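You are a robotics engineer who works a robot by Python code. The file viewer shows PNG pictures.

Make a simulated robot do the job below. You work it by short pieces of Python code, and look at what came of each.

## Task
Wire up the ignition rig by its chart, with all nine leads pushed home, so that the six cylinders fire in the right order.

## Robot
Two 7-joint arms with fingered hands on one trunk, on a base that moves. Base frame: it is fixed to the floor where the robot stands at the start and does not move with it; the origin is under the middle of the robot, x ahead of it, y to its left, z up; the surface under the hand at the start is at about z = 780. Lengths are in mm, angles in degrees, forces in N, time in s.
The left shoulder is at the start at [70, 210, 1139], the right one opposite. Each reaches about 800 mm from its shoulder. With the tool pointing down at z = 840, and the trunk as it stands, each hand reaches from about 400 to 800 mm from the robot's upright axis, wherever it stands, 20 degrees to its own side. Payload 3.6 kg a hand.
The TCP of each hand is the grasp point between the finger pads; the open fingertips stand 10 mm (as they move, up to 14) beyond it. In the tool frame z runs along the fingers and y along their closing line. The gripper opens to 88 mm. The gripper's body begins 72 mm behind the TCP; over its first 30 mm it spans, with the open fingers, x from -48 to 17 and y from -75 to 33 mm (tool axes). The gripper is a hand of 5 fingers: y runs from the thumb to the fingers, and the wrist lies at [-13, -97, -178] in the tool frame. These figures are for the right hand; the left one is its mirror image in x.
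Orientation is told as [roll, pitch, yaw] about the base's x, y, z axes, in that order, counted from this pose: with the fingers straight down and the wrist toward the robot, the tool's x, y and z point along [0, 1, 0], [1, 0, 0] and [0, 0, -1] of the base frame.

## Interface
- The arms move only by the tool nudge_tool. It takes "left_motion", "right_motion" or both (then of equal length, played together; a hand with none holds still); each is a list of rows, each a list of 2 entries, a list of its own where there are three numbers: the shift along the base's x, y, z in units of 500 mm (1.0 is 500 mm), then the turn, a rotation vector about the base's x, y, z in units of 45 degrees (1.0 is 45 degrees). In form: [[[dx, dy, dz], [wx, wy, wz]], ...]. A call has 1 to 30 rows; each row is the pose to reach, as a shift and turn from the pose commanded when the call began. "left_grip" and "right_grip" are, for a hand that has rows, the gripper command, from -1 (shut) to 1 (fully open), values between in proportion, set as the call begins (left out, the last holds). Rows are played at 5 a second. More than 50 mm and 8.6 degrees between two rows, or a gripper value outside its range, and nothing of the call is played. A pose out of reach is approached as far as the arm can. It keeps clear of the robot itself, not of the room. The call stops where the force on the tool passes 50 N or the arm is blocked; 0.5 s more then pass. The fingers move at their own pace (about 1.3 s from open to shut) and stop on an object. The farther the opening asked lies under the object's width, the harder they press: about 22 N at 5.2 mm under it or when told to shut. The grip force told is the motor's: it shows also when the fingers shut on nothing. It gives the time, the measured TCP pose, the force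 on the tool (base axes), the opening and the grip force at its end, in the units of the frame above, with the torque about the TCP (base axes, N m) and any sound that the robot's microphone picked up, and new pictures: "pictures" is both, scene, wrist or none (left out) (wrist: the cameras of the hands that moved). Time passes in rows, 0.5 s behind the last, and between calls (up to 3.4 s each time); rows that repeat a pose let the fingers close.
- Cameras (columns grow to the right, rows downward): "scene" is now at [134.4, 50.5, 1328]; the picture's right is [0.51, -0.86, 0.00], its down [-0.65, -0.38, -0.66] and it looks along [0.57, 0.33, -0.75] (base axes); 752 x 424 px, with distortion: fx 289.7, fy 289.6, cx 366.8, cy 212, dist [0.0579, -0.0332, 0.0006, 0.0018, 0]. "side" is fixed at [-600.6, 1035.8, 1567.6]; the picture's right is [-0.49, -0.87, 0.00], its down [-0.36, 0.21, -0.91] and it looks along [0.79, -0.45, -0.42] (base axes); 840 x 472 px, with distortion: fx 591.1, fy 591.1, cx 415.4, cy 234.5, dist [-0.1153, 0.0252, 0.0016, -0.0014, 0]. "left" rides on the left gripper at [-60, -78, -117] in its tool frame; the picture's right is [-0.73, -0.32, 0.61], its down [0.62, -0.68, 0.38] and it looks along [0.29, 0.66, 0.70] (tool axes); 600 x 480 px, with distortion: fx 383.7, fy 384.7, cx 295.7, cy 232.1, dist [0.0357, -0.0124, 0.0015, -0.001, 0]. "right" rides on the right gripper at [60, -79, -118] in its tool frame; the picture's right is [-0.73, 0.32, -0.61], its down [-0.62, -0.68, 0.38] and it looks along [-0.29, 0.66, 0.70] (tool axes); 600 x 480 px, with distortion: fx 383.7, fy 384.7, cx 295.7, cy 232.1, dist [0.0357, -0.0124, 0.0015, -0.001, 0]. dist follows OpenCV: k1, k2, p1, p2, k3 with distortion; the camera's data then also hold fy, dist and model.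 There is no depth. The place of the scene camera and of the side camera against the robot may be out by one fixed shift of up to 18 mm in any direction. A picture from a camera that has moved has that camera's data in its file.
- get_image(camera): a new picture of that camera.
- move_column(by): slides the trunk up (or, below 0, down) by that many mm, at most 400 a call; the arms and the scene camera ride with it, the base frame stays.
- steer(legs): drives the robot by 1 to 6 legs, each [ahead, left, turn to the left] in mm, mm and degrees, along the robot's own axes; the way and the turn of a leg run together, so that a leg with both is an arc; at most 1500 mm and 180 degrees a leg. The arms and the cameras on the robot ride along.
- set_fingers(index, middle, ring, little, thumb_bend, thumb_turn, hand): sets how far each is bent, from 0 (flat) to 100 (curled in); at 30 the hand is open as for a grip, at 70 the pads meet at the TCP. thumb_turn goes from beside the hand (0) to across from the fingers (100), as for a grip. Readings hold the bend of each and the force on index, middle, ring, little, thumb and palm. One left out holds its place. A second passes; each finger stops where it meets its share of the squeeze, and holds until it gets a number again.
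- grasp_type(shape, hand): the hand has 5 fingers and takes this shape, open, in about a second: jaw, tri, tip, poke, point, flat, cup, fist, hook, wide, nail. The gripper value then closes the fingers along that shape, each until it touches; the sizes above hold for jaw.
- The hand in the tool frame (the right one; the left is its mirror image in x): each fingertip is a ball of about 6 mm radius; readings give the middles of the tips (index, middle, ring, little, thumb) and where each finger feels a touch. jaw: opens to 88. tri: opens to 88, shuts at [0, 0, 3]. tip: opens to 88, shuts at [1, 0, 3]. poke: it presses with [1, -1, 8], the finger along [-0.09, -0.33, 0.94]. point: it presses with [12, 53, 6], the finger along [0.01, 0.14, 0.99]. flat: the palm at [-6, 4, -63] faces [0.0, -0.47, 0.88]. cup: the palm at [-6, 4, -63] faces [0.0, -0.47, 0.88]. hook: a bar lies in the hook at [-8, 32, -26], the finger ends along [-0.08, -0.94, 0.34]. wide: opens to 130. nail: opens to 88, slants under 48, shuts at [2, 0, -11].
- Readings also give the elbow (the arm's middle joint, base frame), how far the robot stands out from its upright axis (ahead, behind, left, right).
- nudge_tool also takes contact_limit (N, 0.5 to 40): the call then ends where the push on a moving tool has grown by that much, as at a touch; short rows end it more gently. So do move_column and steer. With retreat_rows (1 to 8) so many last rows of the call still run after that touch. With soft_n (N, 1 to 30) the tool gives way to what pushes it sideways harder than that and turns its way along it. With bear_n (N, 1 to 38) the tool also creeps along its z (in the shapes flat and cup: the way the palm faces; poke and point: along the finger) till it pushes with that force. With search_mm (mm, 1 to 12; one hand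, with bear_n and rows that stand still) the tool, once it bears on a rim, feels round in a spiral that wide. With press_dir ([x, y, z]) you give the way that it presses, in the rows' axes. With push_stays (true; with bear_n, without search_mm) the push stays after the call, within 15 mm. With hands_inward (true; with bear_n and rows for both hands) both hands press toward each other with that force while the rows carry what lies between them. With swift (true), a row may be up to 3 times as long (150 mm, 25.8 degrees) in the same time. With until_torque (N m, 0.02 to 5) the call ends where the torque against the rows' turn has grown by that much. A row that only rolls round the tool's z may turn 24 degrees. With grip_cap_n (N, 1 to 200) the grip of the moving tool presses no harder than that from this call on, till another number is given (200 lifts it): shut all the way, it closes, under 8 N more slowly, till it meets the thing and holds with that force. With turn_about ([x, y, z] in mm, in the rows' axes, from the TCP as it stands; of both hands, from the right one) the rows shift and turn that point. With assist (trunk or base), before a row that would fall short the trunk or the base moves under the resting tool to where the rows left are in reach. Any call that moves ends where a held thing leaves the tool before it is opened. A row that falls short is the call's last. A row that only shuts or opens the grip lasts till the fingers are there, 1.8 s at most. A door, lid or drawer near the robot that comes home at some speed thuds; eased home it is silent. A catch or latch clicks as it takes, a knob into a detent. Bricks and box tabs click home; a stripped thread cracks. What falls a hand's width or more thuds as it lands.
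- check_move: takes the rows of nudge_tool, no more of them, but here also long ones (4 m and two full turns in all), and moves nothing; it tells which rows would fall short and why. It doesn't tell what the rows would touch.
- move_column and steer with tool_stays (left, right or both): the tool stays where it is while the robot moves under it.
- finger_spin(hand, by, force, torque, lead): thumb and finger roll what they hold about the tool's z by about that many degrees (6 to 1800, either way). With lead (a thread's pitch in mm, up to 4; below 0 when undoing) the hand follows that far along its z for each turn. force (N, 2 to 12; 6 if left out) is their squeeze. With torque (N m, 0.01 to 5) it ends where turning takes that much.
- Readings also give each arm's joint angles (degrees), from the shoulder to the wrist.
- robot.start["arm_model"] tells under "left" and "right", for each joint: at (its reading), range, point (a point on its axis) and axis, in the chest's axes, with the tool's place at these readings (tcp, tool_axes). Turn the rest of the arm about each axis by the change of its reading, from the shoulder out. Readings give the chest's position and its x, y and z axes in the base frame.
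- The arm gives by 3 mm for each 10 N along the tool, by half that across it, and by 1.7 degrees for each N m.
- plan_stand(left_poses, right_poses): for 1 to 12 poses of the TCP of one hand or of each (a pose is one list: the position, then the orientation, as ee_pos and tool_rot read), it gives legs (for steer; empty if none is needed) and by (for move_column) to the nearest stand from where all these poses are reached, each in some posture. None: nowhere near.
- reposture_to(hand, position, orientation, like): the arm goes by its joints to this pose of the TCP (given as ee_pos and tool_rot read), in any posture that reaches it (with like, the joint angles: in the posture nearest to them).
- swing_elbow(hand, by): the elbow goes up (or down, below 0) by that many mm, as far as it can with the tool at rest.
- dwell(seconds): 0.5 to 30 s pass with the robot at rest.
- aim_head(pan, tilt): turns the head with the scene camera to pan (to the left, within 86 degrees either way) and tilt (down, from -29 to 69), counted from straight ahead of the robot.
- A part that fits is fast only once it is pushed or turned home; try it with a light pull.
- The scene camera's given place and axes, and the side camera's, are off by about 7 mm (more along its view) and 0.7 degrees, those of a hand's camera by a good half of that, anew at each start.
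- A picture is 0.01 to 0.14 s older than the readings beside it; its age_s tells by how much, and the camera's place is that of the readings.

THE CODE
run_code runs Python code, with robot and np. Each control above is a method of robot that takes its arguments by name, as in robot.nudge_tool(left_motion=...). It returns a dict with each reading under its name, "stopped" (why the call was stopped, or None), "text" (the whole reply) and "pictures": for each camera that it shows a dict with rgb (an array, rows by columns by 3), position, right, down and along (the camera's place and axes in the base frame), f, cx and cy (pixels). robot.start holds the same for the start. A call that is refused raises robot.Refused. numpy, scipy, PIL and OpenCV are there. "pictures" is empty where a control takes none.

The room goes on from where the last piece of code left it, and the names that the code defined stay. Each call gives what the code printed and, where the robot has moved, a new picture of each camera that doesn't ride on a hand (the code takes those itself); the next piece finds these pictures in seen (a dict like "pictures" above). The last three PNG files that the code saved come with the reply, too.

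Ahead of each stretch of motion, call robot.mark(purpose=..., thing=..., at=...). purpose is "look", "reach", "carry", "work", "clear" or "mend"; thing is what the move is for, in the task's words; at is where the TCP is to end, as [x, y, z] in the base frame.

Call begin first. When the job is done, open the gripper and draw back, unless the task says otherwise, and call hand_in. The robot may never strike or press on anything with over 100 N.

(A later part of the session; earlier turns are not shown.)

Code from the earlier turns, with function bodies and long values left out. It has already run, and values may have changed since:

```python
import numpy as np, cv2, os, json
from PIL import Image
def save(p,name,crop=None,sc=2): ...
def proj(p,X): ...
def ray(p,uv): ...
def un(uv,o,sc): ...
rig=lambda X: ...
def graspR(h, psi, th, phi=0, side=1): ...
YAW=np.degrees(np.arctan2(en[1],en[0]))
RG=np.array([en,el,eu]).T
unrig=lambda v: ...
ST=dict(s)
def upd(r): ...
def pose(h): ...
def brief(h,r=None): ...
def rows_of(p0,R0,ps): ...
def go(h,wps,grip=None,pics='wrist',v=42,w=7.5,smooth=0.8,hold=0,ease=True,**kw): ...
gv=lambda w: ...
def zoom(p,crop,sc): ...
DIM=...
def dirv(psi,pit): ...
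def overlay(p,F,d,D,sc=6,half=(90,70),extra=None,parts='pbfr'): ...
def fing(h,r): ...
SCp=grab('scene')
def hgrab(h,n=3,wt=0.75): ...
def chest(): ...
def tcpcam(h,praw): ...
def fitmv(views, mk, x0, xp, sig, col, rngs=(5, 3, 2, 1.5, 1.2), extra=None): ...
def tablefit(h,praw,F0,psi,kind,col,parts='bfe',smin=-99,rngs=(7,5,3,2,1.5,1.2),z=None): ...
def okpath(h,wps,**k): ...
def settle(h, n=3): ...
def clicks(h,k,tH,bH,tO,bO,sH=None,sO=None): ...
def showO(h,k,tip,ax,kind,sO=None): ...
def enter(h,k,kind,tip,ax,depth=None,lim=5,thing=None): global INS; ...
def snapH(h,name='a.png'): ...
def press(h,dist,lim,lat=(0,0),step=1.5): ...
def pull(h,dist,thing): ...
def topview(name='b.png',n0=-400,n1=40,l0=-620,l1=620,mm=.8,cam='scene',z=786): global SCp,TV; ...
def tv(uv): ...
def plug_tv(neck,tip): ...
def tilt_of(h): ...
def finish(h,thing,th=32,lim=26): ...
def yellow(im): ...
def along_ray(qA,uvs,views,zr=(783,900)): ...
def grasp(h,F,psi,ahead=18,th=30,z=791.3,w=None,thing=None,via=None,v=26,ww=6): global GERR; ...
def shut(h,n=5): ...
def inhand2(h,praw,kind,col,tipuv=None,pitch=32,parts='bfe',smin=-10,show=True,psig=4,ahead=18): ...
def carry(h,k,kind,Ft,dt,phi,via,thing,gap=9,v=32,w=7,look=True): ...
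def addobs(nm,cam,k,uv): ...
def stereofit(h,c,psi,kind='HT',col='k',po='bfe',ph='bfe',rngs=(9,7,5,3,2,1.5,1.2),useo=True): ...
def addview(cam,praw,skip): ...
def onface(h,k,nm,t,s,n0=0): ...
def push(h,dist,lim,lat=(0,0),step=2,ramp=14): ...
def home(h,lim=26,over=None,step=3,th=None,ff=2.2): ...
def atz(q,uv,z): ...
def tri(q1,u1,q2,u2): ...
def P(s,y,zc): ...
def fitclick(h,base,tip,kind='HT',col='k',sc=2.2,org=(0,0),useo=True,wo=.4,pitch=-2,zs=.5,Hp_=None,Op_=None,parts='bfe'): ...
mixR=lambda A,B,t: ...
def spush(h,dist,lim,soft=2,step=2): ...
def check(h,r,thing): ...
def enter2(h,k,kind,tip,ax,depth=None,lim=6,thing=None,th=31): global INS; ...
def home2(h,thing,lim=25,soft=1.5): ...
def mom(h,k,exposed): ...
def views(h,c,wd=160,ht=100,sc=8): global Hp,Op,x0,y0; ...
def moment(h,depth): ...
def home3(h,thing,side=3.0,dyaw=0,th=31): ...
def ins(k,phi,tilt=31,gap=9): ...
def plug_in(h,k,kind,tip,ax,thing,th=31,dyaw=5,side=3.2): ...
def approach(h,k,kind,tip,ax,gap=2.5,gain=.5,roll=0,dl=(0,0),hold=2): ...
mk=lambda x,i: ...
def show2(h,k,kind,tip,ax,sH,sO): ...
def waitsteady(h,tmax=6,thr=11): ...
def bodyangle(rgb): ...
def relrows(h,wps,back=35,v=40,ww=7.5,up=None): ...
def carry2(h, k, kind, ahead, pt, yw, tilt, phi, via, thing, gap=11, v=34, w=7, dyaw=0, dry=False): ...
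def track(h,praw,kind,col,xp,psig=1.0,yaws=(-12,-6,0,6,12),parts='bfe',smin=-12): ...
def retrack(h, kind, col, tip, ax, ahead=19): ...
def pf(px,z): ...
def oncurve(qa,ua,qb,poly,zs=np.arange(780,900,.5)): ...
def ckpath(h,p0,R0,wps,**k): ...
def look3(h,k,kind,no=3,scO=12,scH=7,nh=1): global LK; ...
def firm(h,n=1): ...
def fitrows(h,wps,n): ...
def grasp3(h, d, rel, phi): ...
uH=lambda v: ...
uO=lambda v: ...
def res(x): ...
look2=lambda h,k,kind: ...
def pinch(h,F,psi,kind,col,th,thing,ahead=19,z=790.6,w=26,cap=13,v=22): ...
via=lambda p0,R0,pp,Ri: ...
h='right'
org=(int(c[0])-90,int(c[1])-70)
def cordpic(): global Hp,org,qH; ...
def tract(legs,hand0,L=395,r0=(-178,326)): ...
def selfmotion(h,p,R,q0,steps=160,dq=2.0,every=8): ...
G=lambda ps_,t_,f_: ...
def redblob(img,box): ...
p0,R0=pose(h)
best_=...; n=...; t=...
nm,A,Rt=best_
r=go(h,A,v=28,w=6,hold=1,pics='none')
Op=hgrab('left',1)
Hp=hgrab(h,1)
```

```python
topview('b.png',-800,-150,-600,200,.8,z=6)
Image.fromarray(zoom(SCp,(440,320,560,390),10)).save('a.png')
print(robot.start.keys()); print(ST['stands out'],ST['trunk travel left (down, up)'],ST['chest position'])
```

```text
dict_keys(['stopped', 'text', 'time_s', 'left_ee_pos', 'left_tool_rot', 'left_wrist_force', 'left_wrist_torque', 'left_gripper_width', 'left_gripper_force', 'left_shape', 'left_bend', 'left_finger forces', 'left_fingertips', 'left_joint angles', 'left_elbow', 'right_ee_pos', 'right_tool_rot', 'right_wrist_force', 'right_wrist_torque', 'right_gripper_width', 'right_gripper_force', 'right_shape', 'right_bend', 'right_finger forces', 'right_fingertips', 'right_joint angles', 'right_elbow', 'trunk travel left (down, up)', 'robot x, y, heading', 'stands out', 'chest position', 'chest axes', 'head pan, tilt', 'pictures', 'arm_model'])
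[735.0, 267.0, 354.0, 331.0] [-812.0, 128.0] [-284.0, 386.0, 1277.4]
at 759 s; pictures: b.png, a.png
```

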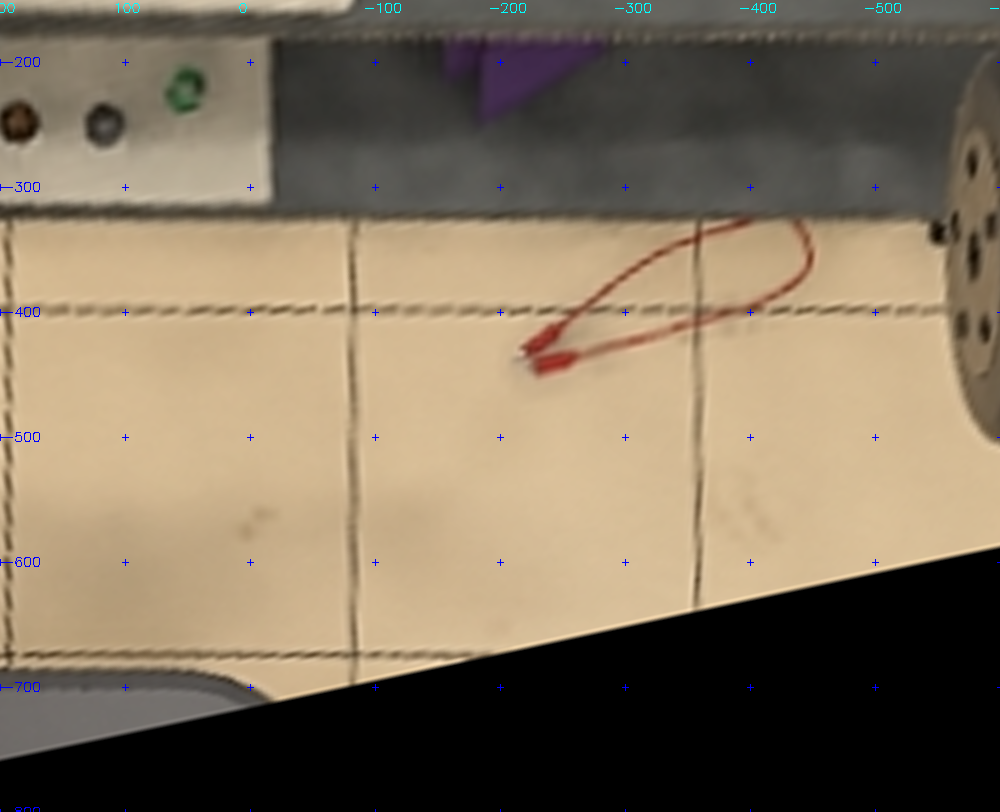

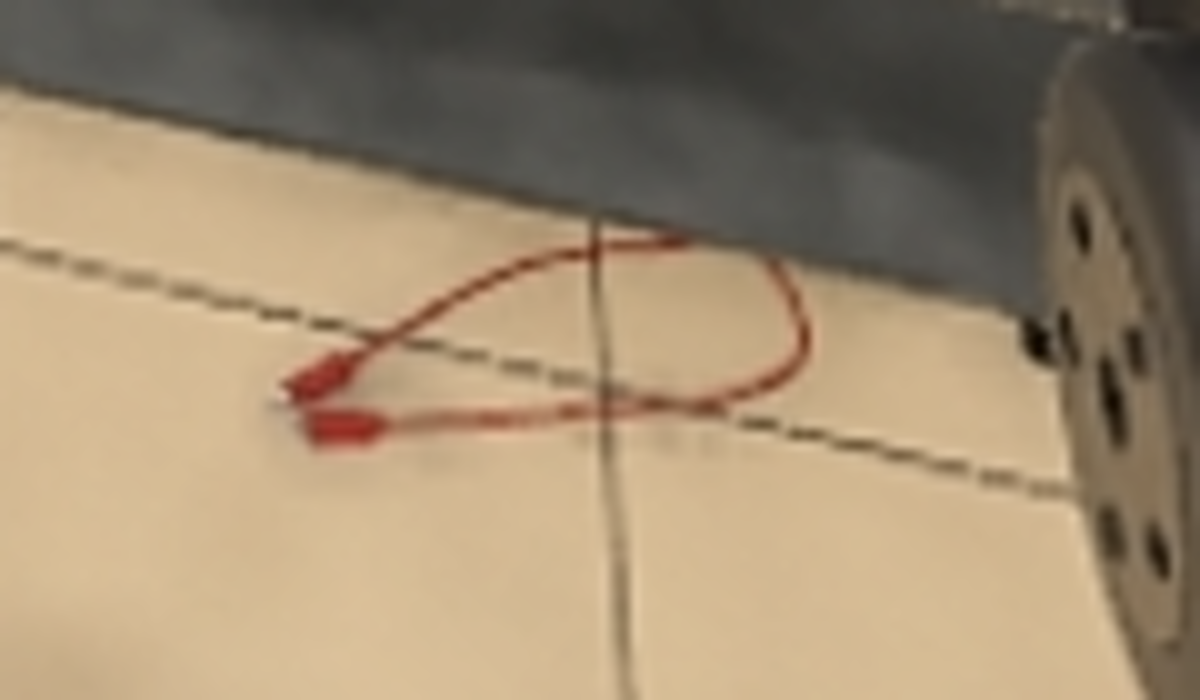

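```python
p0,R0=pose(h); Rf=G(100,26,0)
wps=[(unrig([-350,-160,1070]),mixR(R0,Rf,.5)),(unrig([-480,-275,925]),Rf)]
n,t=okpath(h,wps+[(unrig([-445,-270,865]),Rf),(unrig([-440,-245,810]),Rf)],v=40,w=7.5); print(n,t)
if t.startswith('every'):
    robot.mark(purpose='mend',thing='red lead on the floor',at=unrig([-480,-275,125]).tolist())
    r=go(h,wps,grip=gv(21),v=40,w=7.5,pics='none'); fing(h,r)
    print('elbows',rig(np.array(ST['right_elbow'])),rig(np.array(ST['left_elbow'])),'stands out',ST['stands out'],'->n',-926+ST['stands out'][0])
```

```text
17 every row is in reach
t 762.7 stop None | right [240.2, 26.4, 924.4] [26.4, 0.2, 21.8] F [-0.9, -0.4, -0.7] T [0.01, 0.0, -0.03] w 22.5 g 0.0 q [ -3.  72. -12.  79. 118. -48. -31.]
tips [-0.1, 16.7, 3.0] [-0.3, -16.4, 2.2] ff [0.0, 0.0, 0.0, 0.0, 0.1, 0.0] touch None []
elbows [-833.2 -315.9 1177.5] [-564.6  477.7 1221.5] stands out [516.0, 267.0, 354.0, 626.0] ->n -410.0
at 763 s; pictures: scene, side
```

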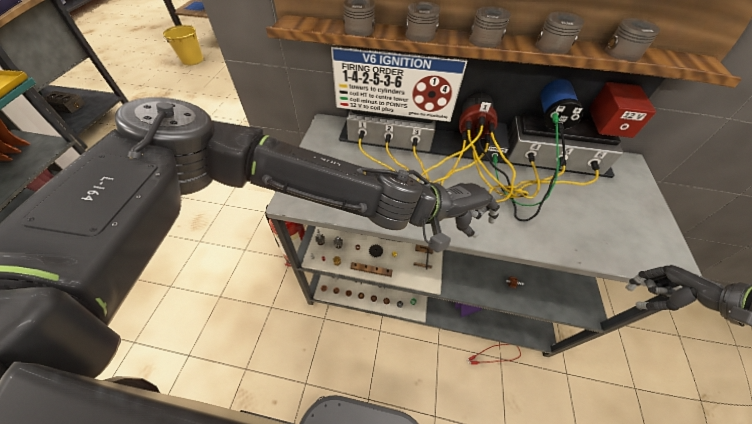

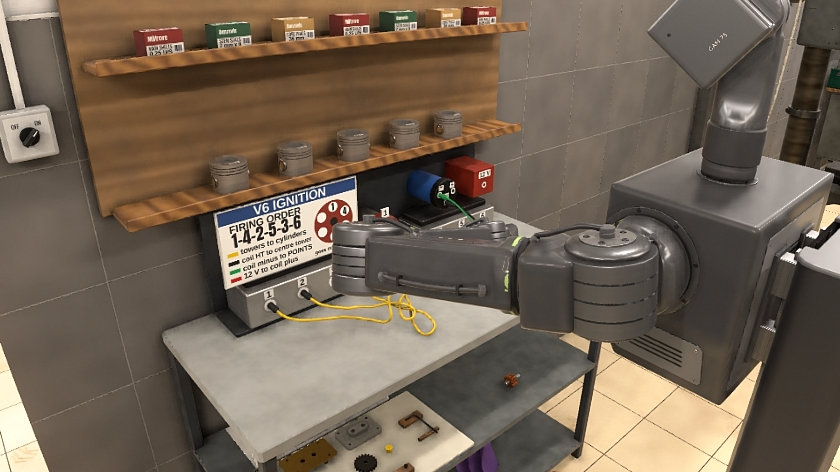

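```python
robot.mark(purpose='mend',thing='red lead on the floor',at=(pose(h)[0]-[0,0,800]).tolist())
r=upd(robot.move_column(by=-400)); brief(h)
if not r['stopped']:
    r=upd(robot.move_column(by=-400)); brief(h)
print(ST['trunk travel left (down, up)'],rig(pose(h)[0]))
Hp=settle(h); save(Hp['rgb'],'a.png',sc=2.2); Op=hgrab('left',3); save(Op['rgb'],'b.png',sc=2.2)
```

```text
t 768.1 stop None | right [240.0, 27.9, 524.2] [26.3, 0.2, 21.8] F [-0.4, -0.7, -1.1] T [0.02, -0.02, 0.03] w 22.5 g 0.0 q [ -3.  72. -12.  79. 118. -48. -31.]
t 773.4 stop None | right [239.8, 27.5, 124.4] [26.3, 0.2, 21.8] F [0.7, -0.2, -0.7] T [-0.04, 0.01, 0.01] w 22.5 g 0.1 q [ -3.  72. -12.  79. 118. -49. -31.]
[-12.0, 928.0] [-480.9 -273.   124.4]
at 773 s; pictures: scene, side, a.png, b.png
```

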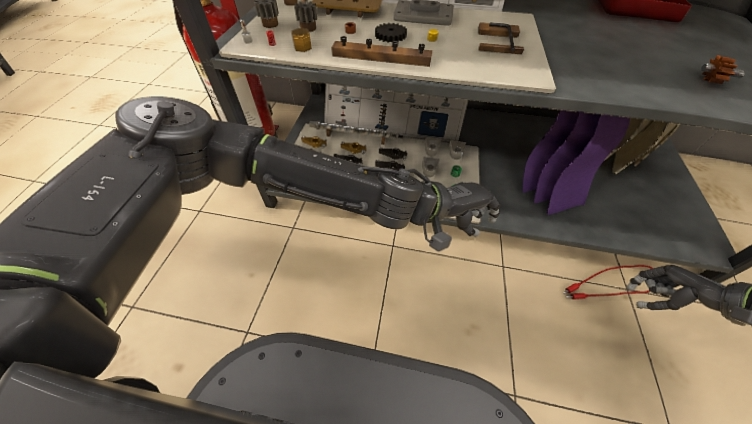

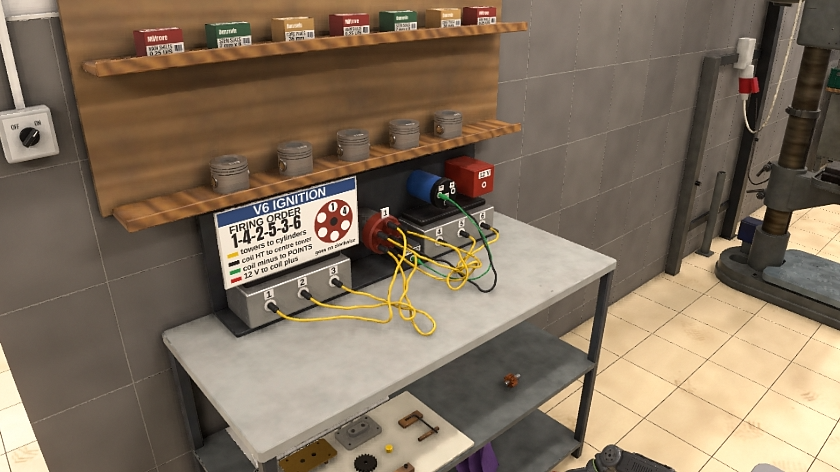

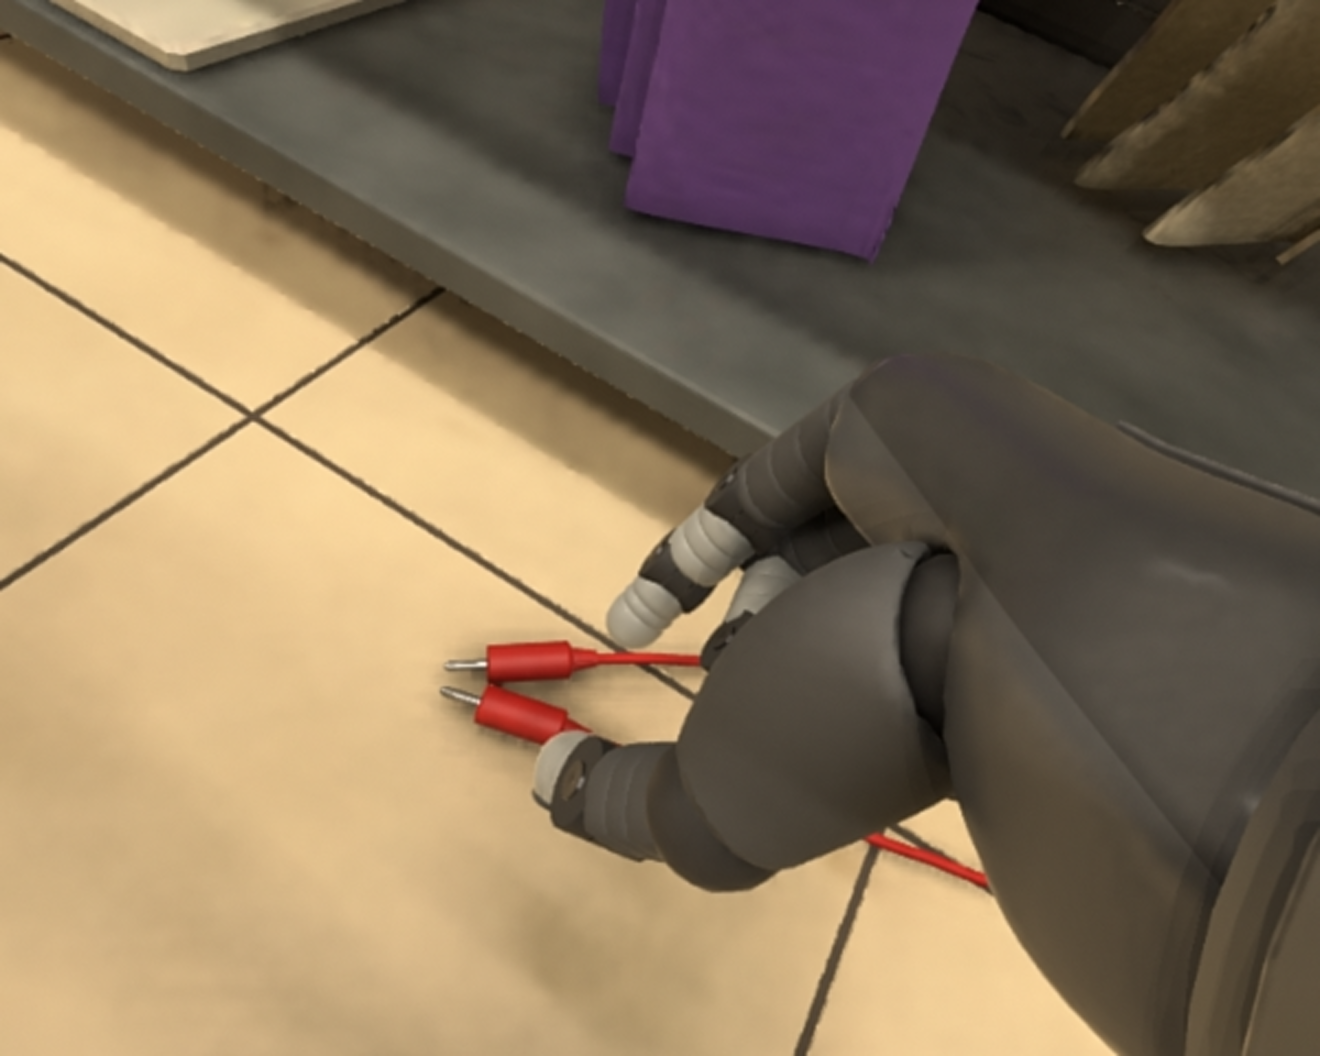

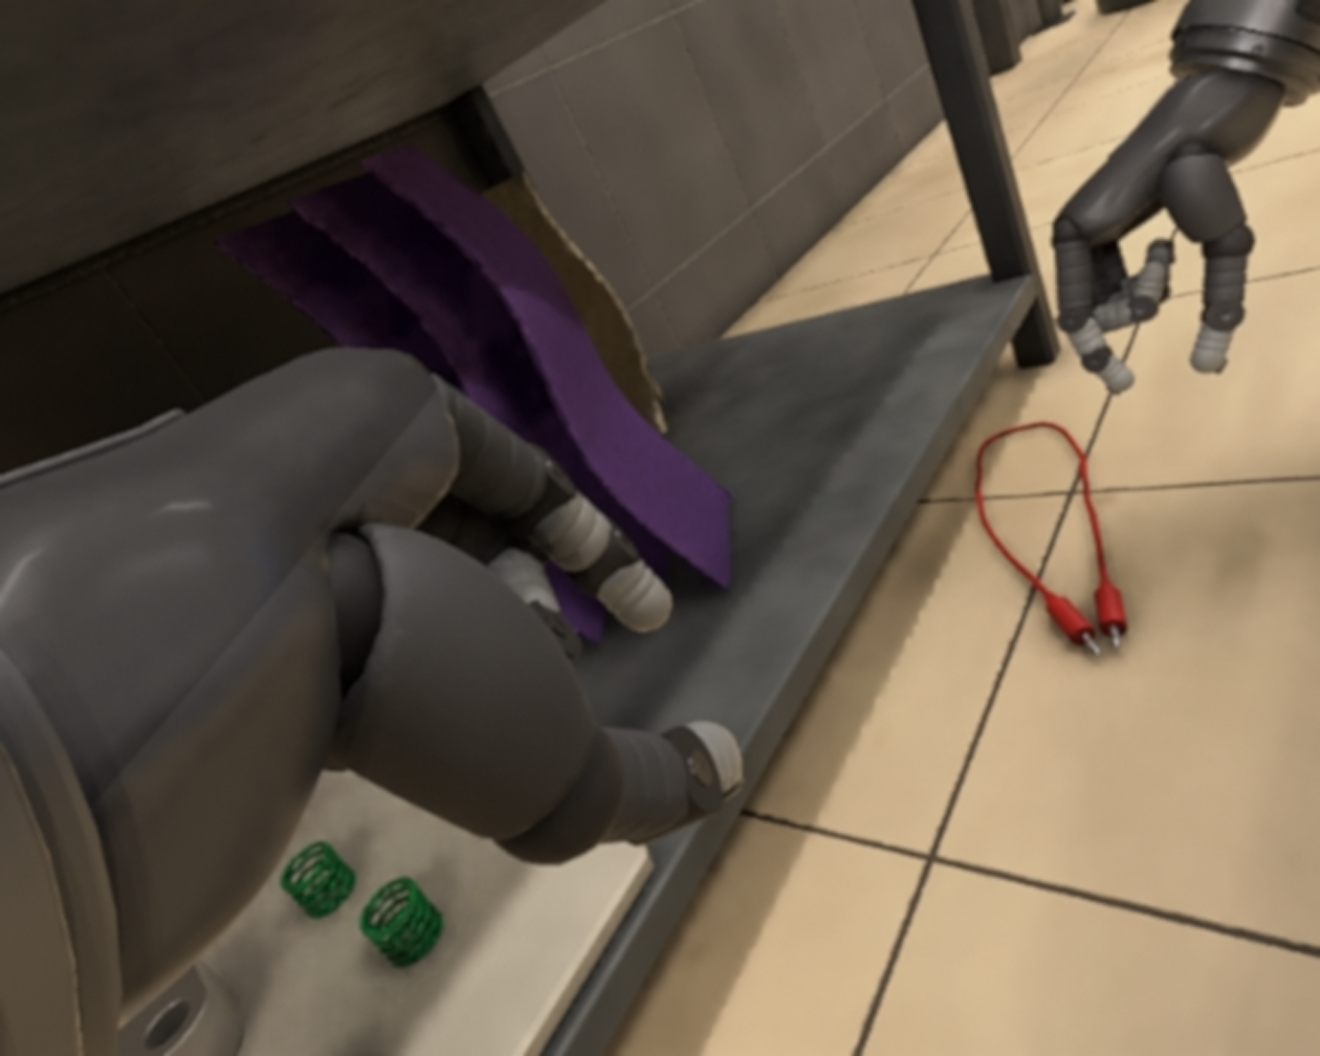

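```python
qH=tcpcam(h,Hp); qO=tcpcam('left',Op); u=lambda s:un(s,(0,0),2.2)
def tri2(a,b):
    o1,o2=qH['position'],qO['position']; v1,v2=ray(qH,u(a)),ray(qO,u(b)); t=np.linalg.lstsq(np.c_[v1,-v2],o2-o1,rcond=None)[0]
    x1,x2=o1+t[0]*v1,o2+t[1]*v2; return rig((x1+x2)/2),round(np.linalg.norm(x1-x2),1)
print('A tip',tri2((440,690),(1117,647)),'B tip',tri2((444,666),(1099,654)))
print('tile crossing',tri2((254,415),(932,858)))
print('A',rig(atz(qH,u((482,702)),6.2)),rig(atz(qH,u((440,690)),6.2)),rig(atz(qH,u((560,728)),6.2)))
print('B',rig(atz(qH,u((488,663)),6.2)),rig(atz(qH,u((444,666)),6.2)),rig(atz(qH,u((571,660)),6.2)),rig(atz(qH,u((690,660)),2)))
poly=[u(s) for s in [(1035,278),(900,500),(745,760),(640,930)]]
for s in [(200,128),(440,255),(700,415)]: print('shelf top edge',oncurve(qH,u(s),qO,poly,zs=np.arange(20,200,.5)))
print('tray corner',tri2((180,52),(648,845)))
```

```text
A tip (array([-449.1, -215.3,    3.8]), np.float64(0.4)) B tip (array([-441.6, -210.7,    2.9]), np.float64(0.2))
tile crossing (array([-397.2,  -84.2,   -2. ]), np.float64(1.0))
A [-445.9 -229.2    6.2] [-450.3 -216.     6.2] [-438.6 -254.5    6.2]
B [-433.6 -222.4    6.2] [-442.9 -211.7    6.2] [-416.  -244.     6.2] [-387.6 -277.9    2. ]
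shelf top edge (array([-324. ,    9.4,   47.5]), np.float64(2.6))
shelf top edge (array([-345. , -128.8,   72. ]), np.float64(0.2))
shelf top edge (array([-324.6, -234.1,   49.5]), np.float64(0.3))
tray corner (array([-338.3,   -5.3,   87.5]), np.float64(0.9))
at 773 s; pictures: none, as the robot has not moved
```

```python
def fitfloor(h,base,tip,z0,sc=2.2,org=(0,0),parts='bf',useo=False,zs=.7,pitch=0):
    qH=tcpcam(h,Hp); D=DIM['LV']
    F0=atz(qH,un(base,org,sc),z0); T0=atz(qH,un(tip,org,sc),z0); ps_=np.degrees(np.arctan2(*(T0-F0)[[1,0]]))
    mk=lambda x,i:(x[:3],dirv(x[3],x[4]),D); xp=np.r_[F0,ps_,pitch]
    x,rms,sd=fitmv([(qH,parts,-99,1)],mk,xp,xp,[3,3,zs,5,2],'r',(2.5,2,1.5,1.2))
    print('plug front',rig(x[:3]),'psi rig %.1f pitch %.1f rms %.2f'%((x[3]-YAW+180)%360-180,x[4],rms))
    Image.fromarray(overlay(qH,*mk(x,0),sc=5)).save('a.png'); return x
x=fitfloor(h,(482,702),(440,690),4.2)
F,psi=x[:3],x[3]; Rg=graspR(h,psi,26); d=dirv(psi,0); yv=Rg[:,1]
def at_(dd,yy,z):
    p=F+dd*d+yy*yv-Rg@np.array([.4,0,3.]); p[2]=z; return p
wps=[(at_(-40,-2.5,45),Rg),(at_(-37,-2.5,15),Rg)]
print(okpath(h,wps+[(at_(-18,3,7),Rg)],v=24))
robot.mark(purpose='mend',thing='red lead on the floor: reach a plug',at=at_(-18,0,9).tolist())
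r=go(h,wps,grip=gv(24),v=24,smooth=.6,hold=1,pics='none'); fing(h,r); print(RG.T@(pose(h)[0]-wps[-1][0]))
cordpic(); Op=hgrab('left',3); cO=proj(tcpcam('left',Op),F)[0]; Image.fromarray(zoom(Op,(int(cO[0])-60,int(cO[1])-70,int(cO[0])+60,int(cO[1])+30),9)).save('b.png')
```

```text
plug front [-445.2 -228.5    4. ] psi rig 106.5 pitch 0.4 rms 0.14
(8, 'every row is in reach')
t 775.4 stop None | right [281.5, 41.2, 16.1] [25.9, 0.1, 28.0] F [0.8, 0.2, -0.6] T [-0.01, -0.01, -0.01] w 24.4 g 0.0 q [ 26.  48. -23.  40. 106. -62. -54.]
tips [-0.1, 16.7, 3.0] [-0.3, -19.1, 1.5] ff [0.0, 0.0, 0.0, 0.1, 0.0, 0.1] touch None []
[-0.7 -1.7  1.1]
at 775 s; pictures: scene, side, a.png, b.png
```

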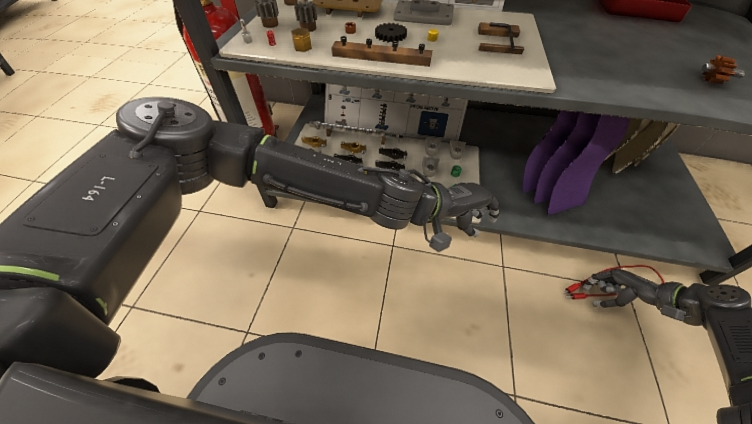

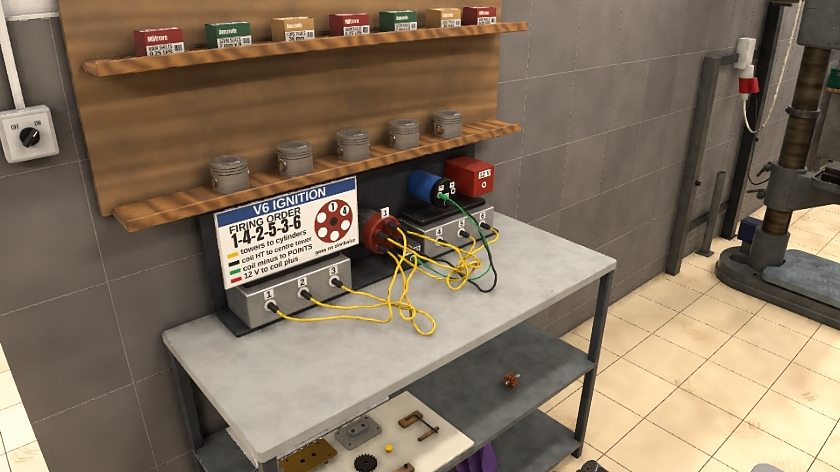

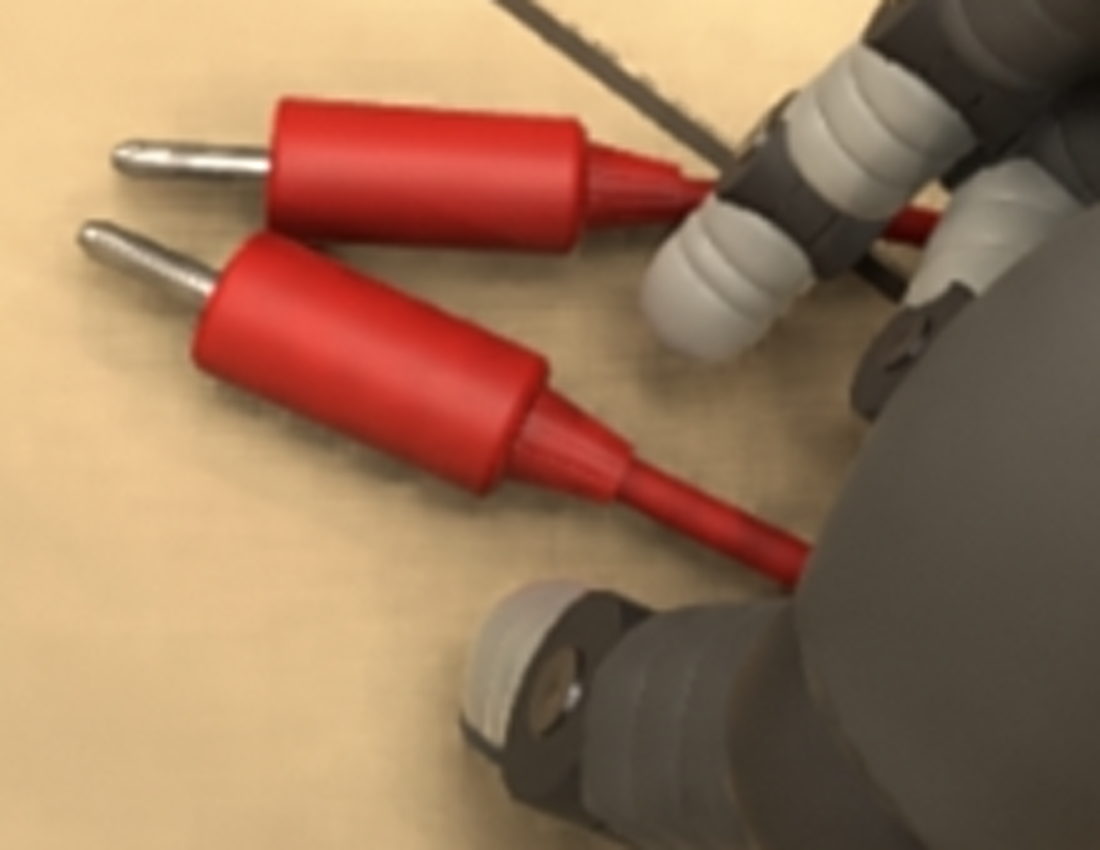

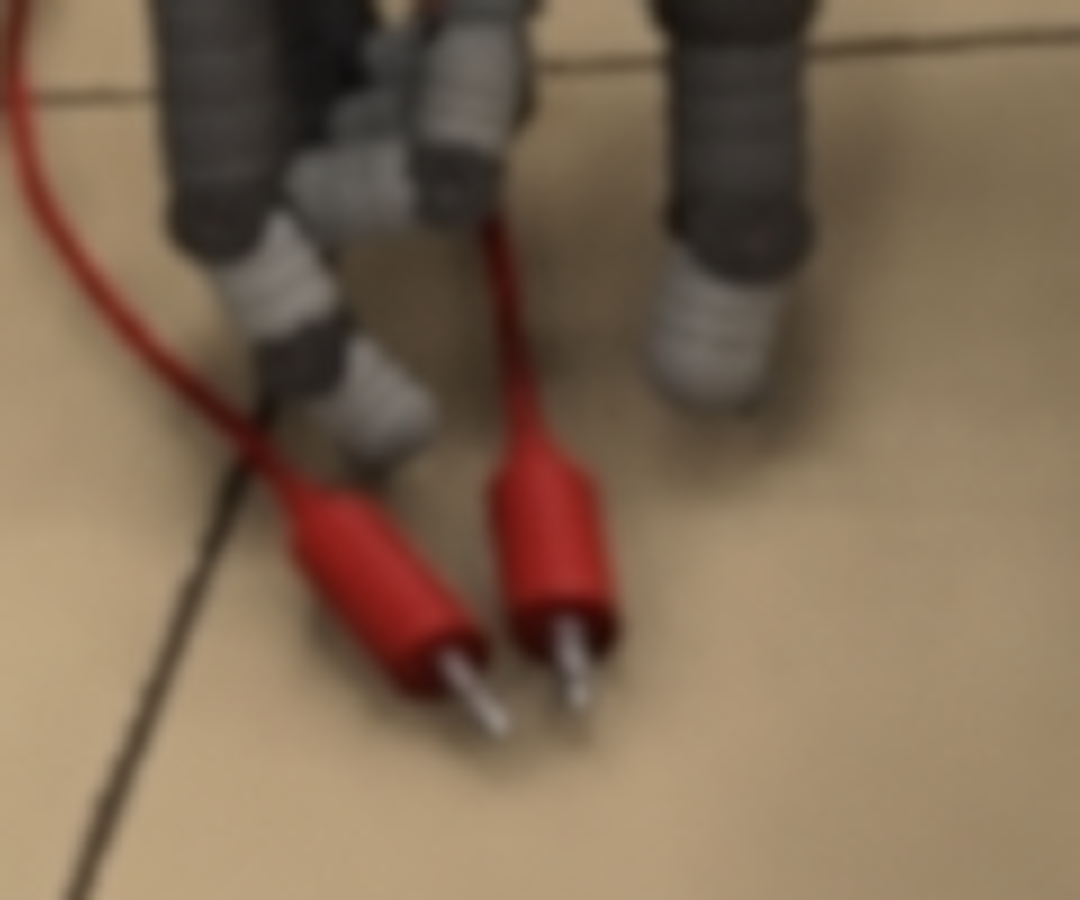

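```python
qO=tcpcam('left',Op); orgO=(int(cO[0])-60,int(cO[1])-70)
P_,e=tri(qH,un((80,232),org,5),qO,un((581,712),orgO,9)); print('A tip',rig(P_),e)
P_,e=tri(qH,un((112,158),org,5),qO,un((505,737),orgO,9)); print('B tip',rig(P_),e)
x=fitfloor(h,(222,298),(80,232),4.2,sc=5,org=org,parts='bfe',zs=1.5)
F,psi=x[:3],x[3]; d=dirv(psi,0)
p0,R0=pose(h); print('tcp rel plug d,y',(p0-F)@d,(p0-F)@yv)
ps=[(p0-[0,0,t],R0) for t in np.arange(1.5,11.1,1.2)]
r=upd(robot.nudge_tool(right_motion=rows_of(p0,R0,ps),contact_limit=2.5)); brief(h); fing(h,r)
```

```text
A tip [-448.9 -215.9    4.9] 1.6940901595547708
B tip [-441.5 -211.7    4.2] 1.5988774516147768
plug front [-446.  -230.8    7.8] psi rig 104.7 pitch -2.2 rms 0.26
tcp rel plug d,y -38.149969005284824 -2.1859253372433947
t 777.2 stop stopped in row 7 (right hand): the force on the tool changed by as much as was asked; the commanded pose now lies on the row's line, as far along as the tool got | right [281.9, 42.9, 10.0] [25.9, 0.2, 28.0] F [-0.9, -0.3, 1.5] T [0.02, 0.03, -0.01] w 24.9 g 0.1 q [ 28.  46. -23.  37. 105. -62. -56.]
tips [-0.1, 16.7, 3.0] [-0.3, -19.1, 1.5] ff [0.0, 0.1, 0.0, 0.0, 1.1, 0.1] touch [None, None, None, None, [-5.5, -20.7, 8.9]] []
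at 777 s; pictures: scene, side, a.png
```

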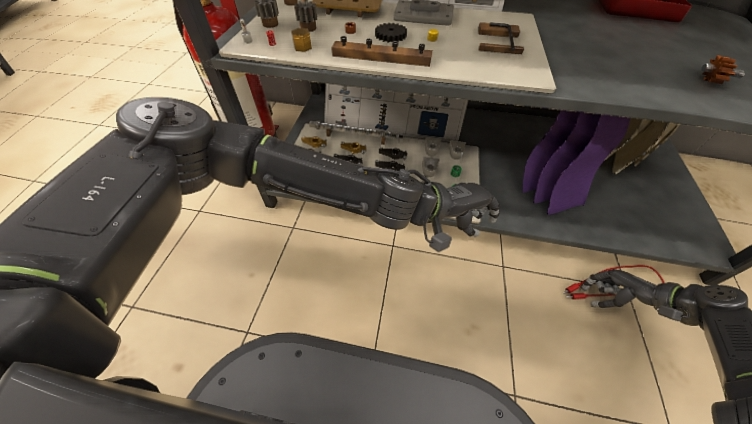

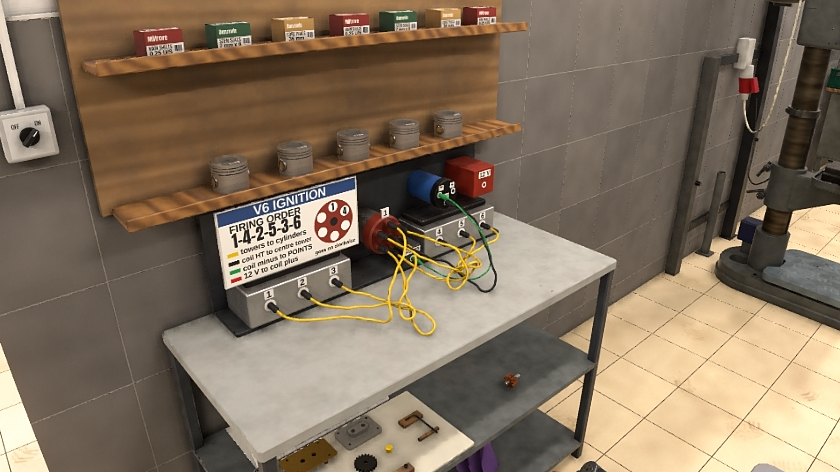

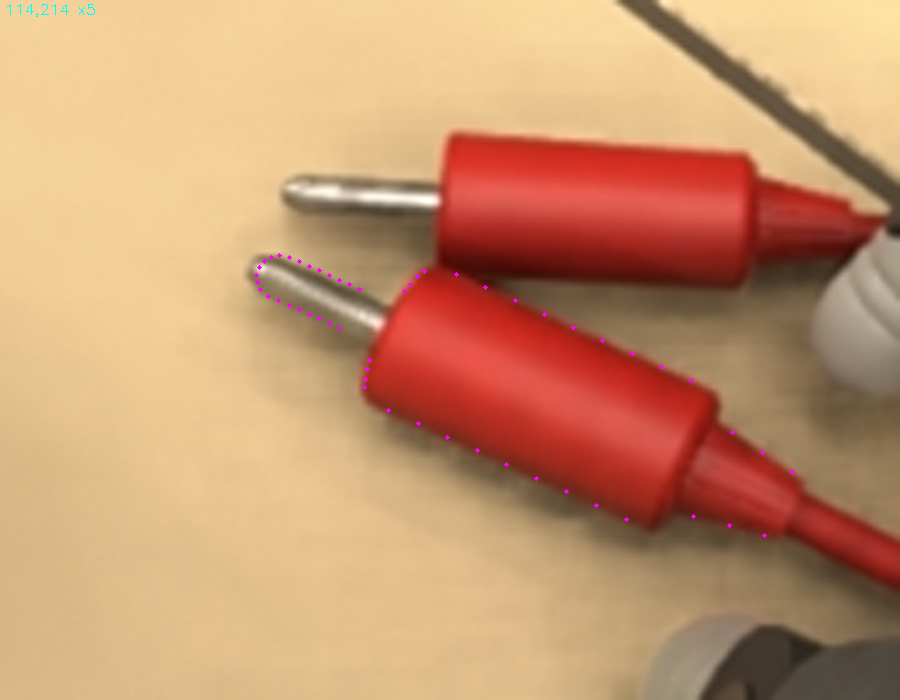

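```python
F=unrig([-445.1,-230.3,5.7]); psi=YAW+105.5; d=dirv(psi,0)
p0,R0=pose(h); Rg=R0; yv=R0[:,1].copy(); yv[2]=0; zf=p0[2]+0.5
print('now',(p0+R0@[.4,0,3]-F)@d,(p0+R0@[.4,0,3]-F)@yv)
ps=[(at_(a,b,zf),R0) for a,b in [(-35,0.5),(-32,4),(-27,5.5),(-22,5.5),(-18,4),(-17,1.2),(-17,1.2)]]
r=upd(robot.nudge_tool(right_motion=rows_of(p0,R0,ps))); brief(h); fing(h,r)
cordpic()
```

```text
now -35.3588697539079 -2.004655802504904
t 778.7 stop None | right [276.6, 61.0, 11.4] [25.9, 0.1, 28.0] F [0.1, 0.0, 0.1] T [0.02, -0.03, -0.02] w 24.5 g 0.0 q [ 22.  48. -22.  46. 105. -59. -50.]
tips [-0.1, 16.7, 3.0] [-0.2, -18.4, 1.9] ff [0.1, 0.0, 0.1, 0.0, 0.1, 0.1] touch None []
at 779 s; pictures: scene, side, a.png
```

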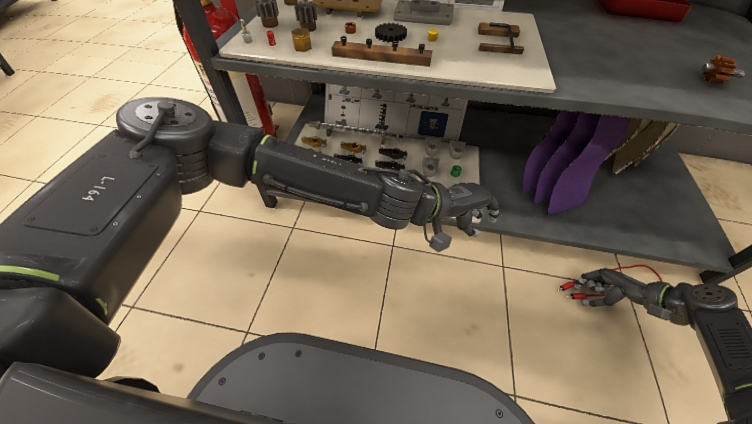

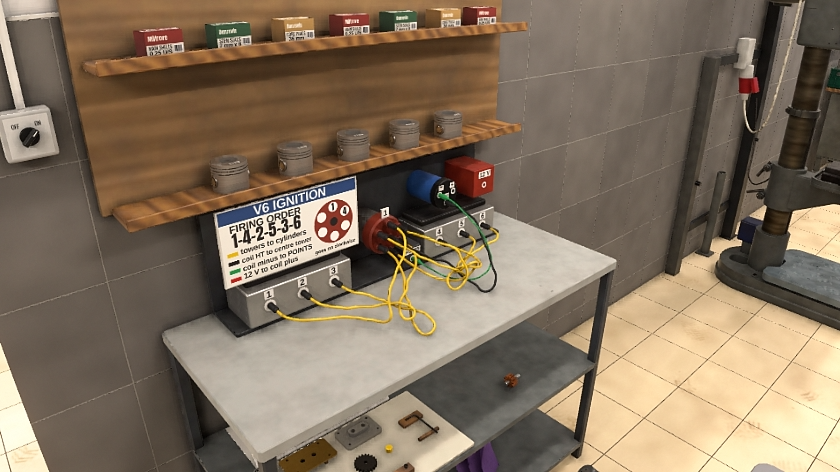

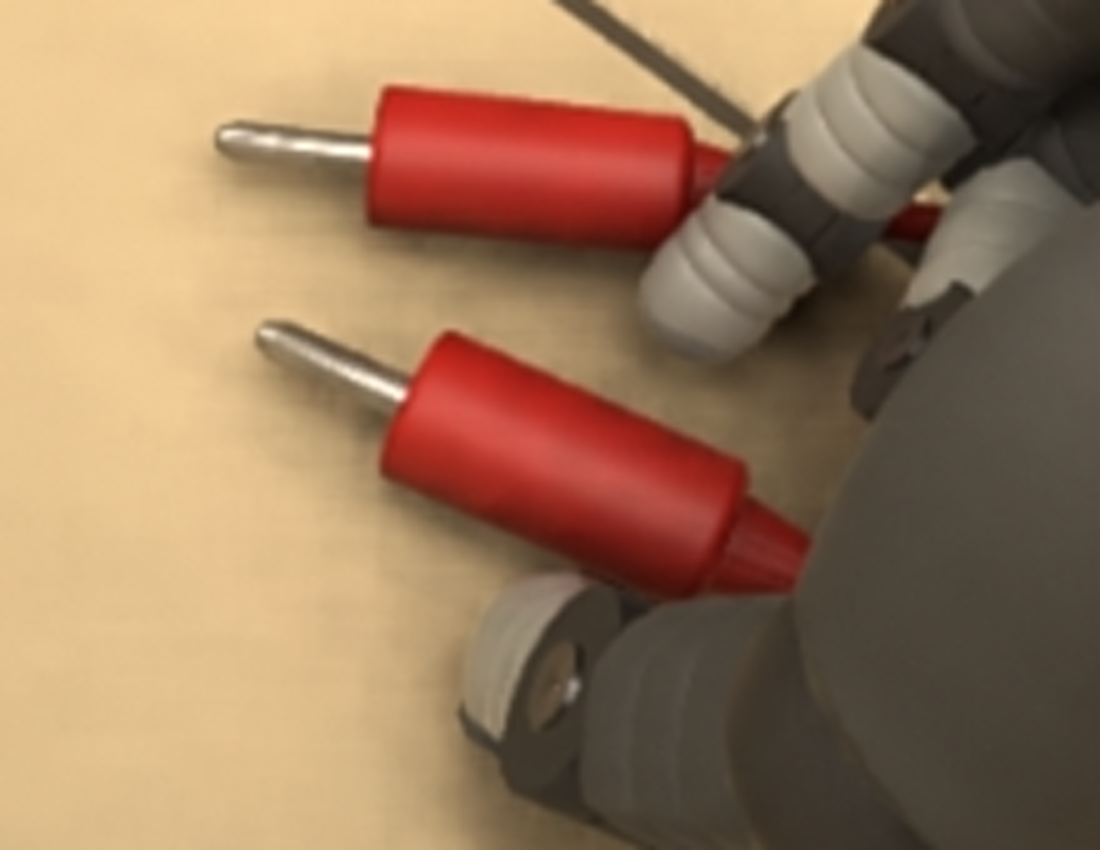

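```python
x=fitfloor(h,(417,400),(256,330),5.7,sc=5,org=org,parts='bf',zs=.3)
F,psi=x[:3],x[3]; d=dirv(psi,0); p0,R0=pose(h)
print('now',(p0+R0@[.4,0,3]-F)@d,(p0+R0@[.4,0,3]-F)@yv)
tg=at_(-16,0.2,9.5); e=tg-p0; print(RG.T@e)
robot.mark(purpose='mend',thing='red lead on the floor: pinch a plug',at=tg.tolist())
r=upd(robot.nudge_tool(right_motion=rows_of(p0,R0,[(tg,R0)]*4),right_grip=-1,grip_cap_n=13)); brief(h); fing(h,r)
cordpic()
```

```text
plug front [-444.7 -228.6    5.7] psi rig 105.7 pitch -0.2 rms 0.07
now -18.361186862483663 0.9743451481834146
[-1.6  2.  -1.9]
t 780.4 stop None | right [273.8, 60.9, 11.1] [25.9, 0.3, 27.9] F [-1.4, -1.8, 4.4] T [-0.02, 0.04, 0.05] w 5.7 g 12.8 q [ 22.  48. -22.  47. 105. -58. -50.]
tips [2.4, 7.1, 2.6] [1.0, -11.7, 3.4] ff [9.7, 0.0, 0.0, 0.0, 13.8, 0.1] touch [[2.9, 4.1, 3.3], None, None, None, [-1.2, -9.3, 4.5]] []
at 781 s; pictures: scene, side, a.png
```

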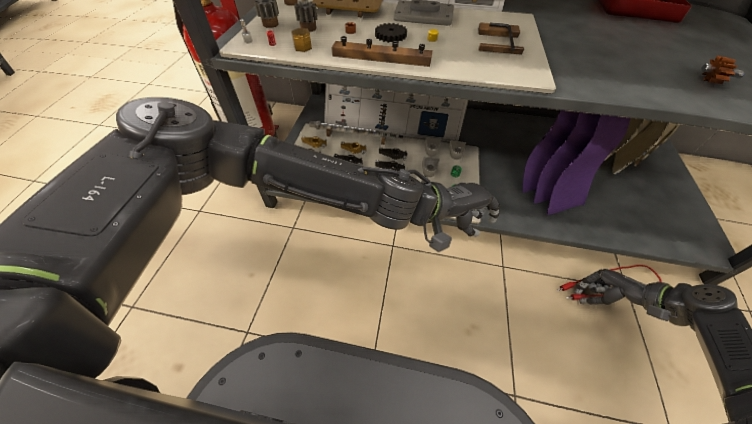

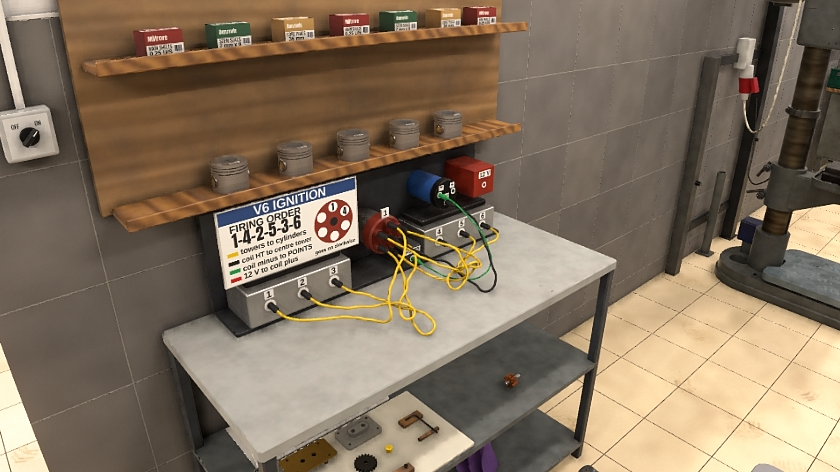

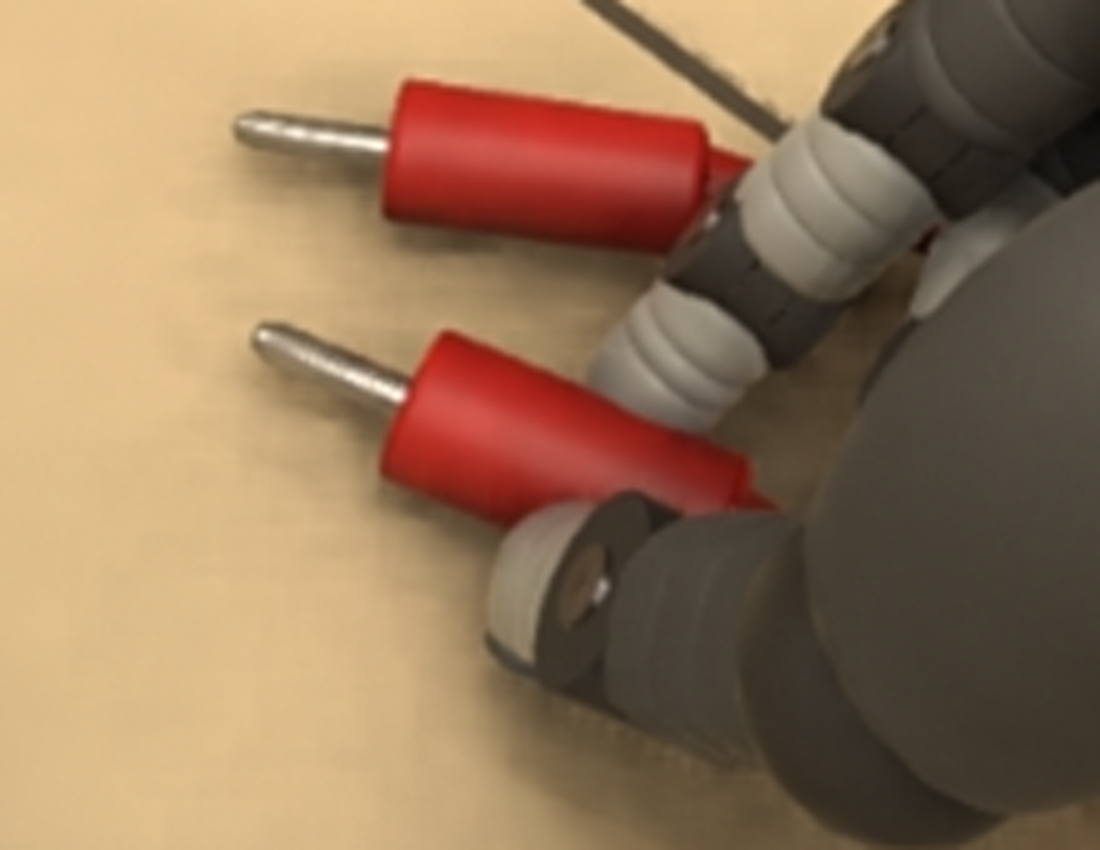

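```python
p0,R0=pose(h); Rn=graspR(h,psi,25,9); print('roll check: y axis z',Rn[2,1])
mid0=p0+R0@np.array([.4,-1.5,3.]); tg=mid0-Rn@np.array([.4,-.8,3.]); tg[2]=p0[2]-1.2
for nm,v in (('index',[.5,9.5,2.6]),('thumb',[0,-10,2.]),('thumb corner',[-4,-11,9.5])): print(nm,(tg+Rn@v)[2].round(1),'before',(p0+R0@v)[2].round(1))
ps=[(p0+[0,0,1],R0),(p0+(tg-p0)*.5+[0,0,1],mixR(R0,Rn,.5)),(tg+[0,0,.5],Rn)]
r=upd(robot.nudge_tool(right_motion=rows_of(p0,R0,ps),right_grip=gv(17))); brief(h); fing(h,r)
cordpic()
```

```text
roll check: y axis z -0.1564344650402309
index 6.3 before 8.9
thumb 9.7 before 9.4
thumb corner 1.4 before 0.9
t 783.0 stop None | right [273.7, 60.4, 10.2] [25.0, 8.5, 27.3] F [1.2, 2.8, 4.4] T [0.04, -0.09, 0.03] w 17.6 g 5.5 q [ 27.  48. -28.  46.  98. -61. -40.]
tips [1.5, 10.3, 2.6] [-0.3, -11.3, 1.2] ff [6.5, 0.0, 0.1, 0.1, 2.6, 0.1] touch [[-1.6, 7.9, 6.1], None, None, None, [-1.3, -6.3, 2.1]] []
at 783 s; pictures: scene, side, a.png
```

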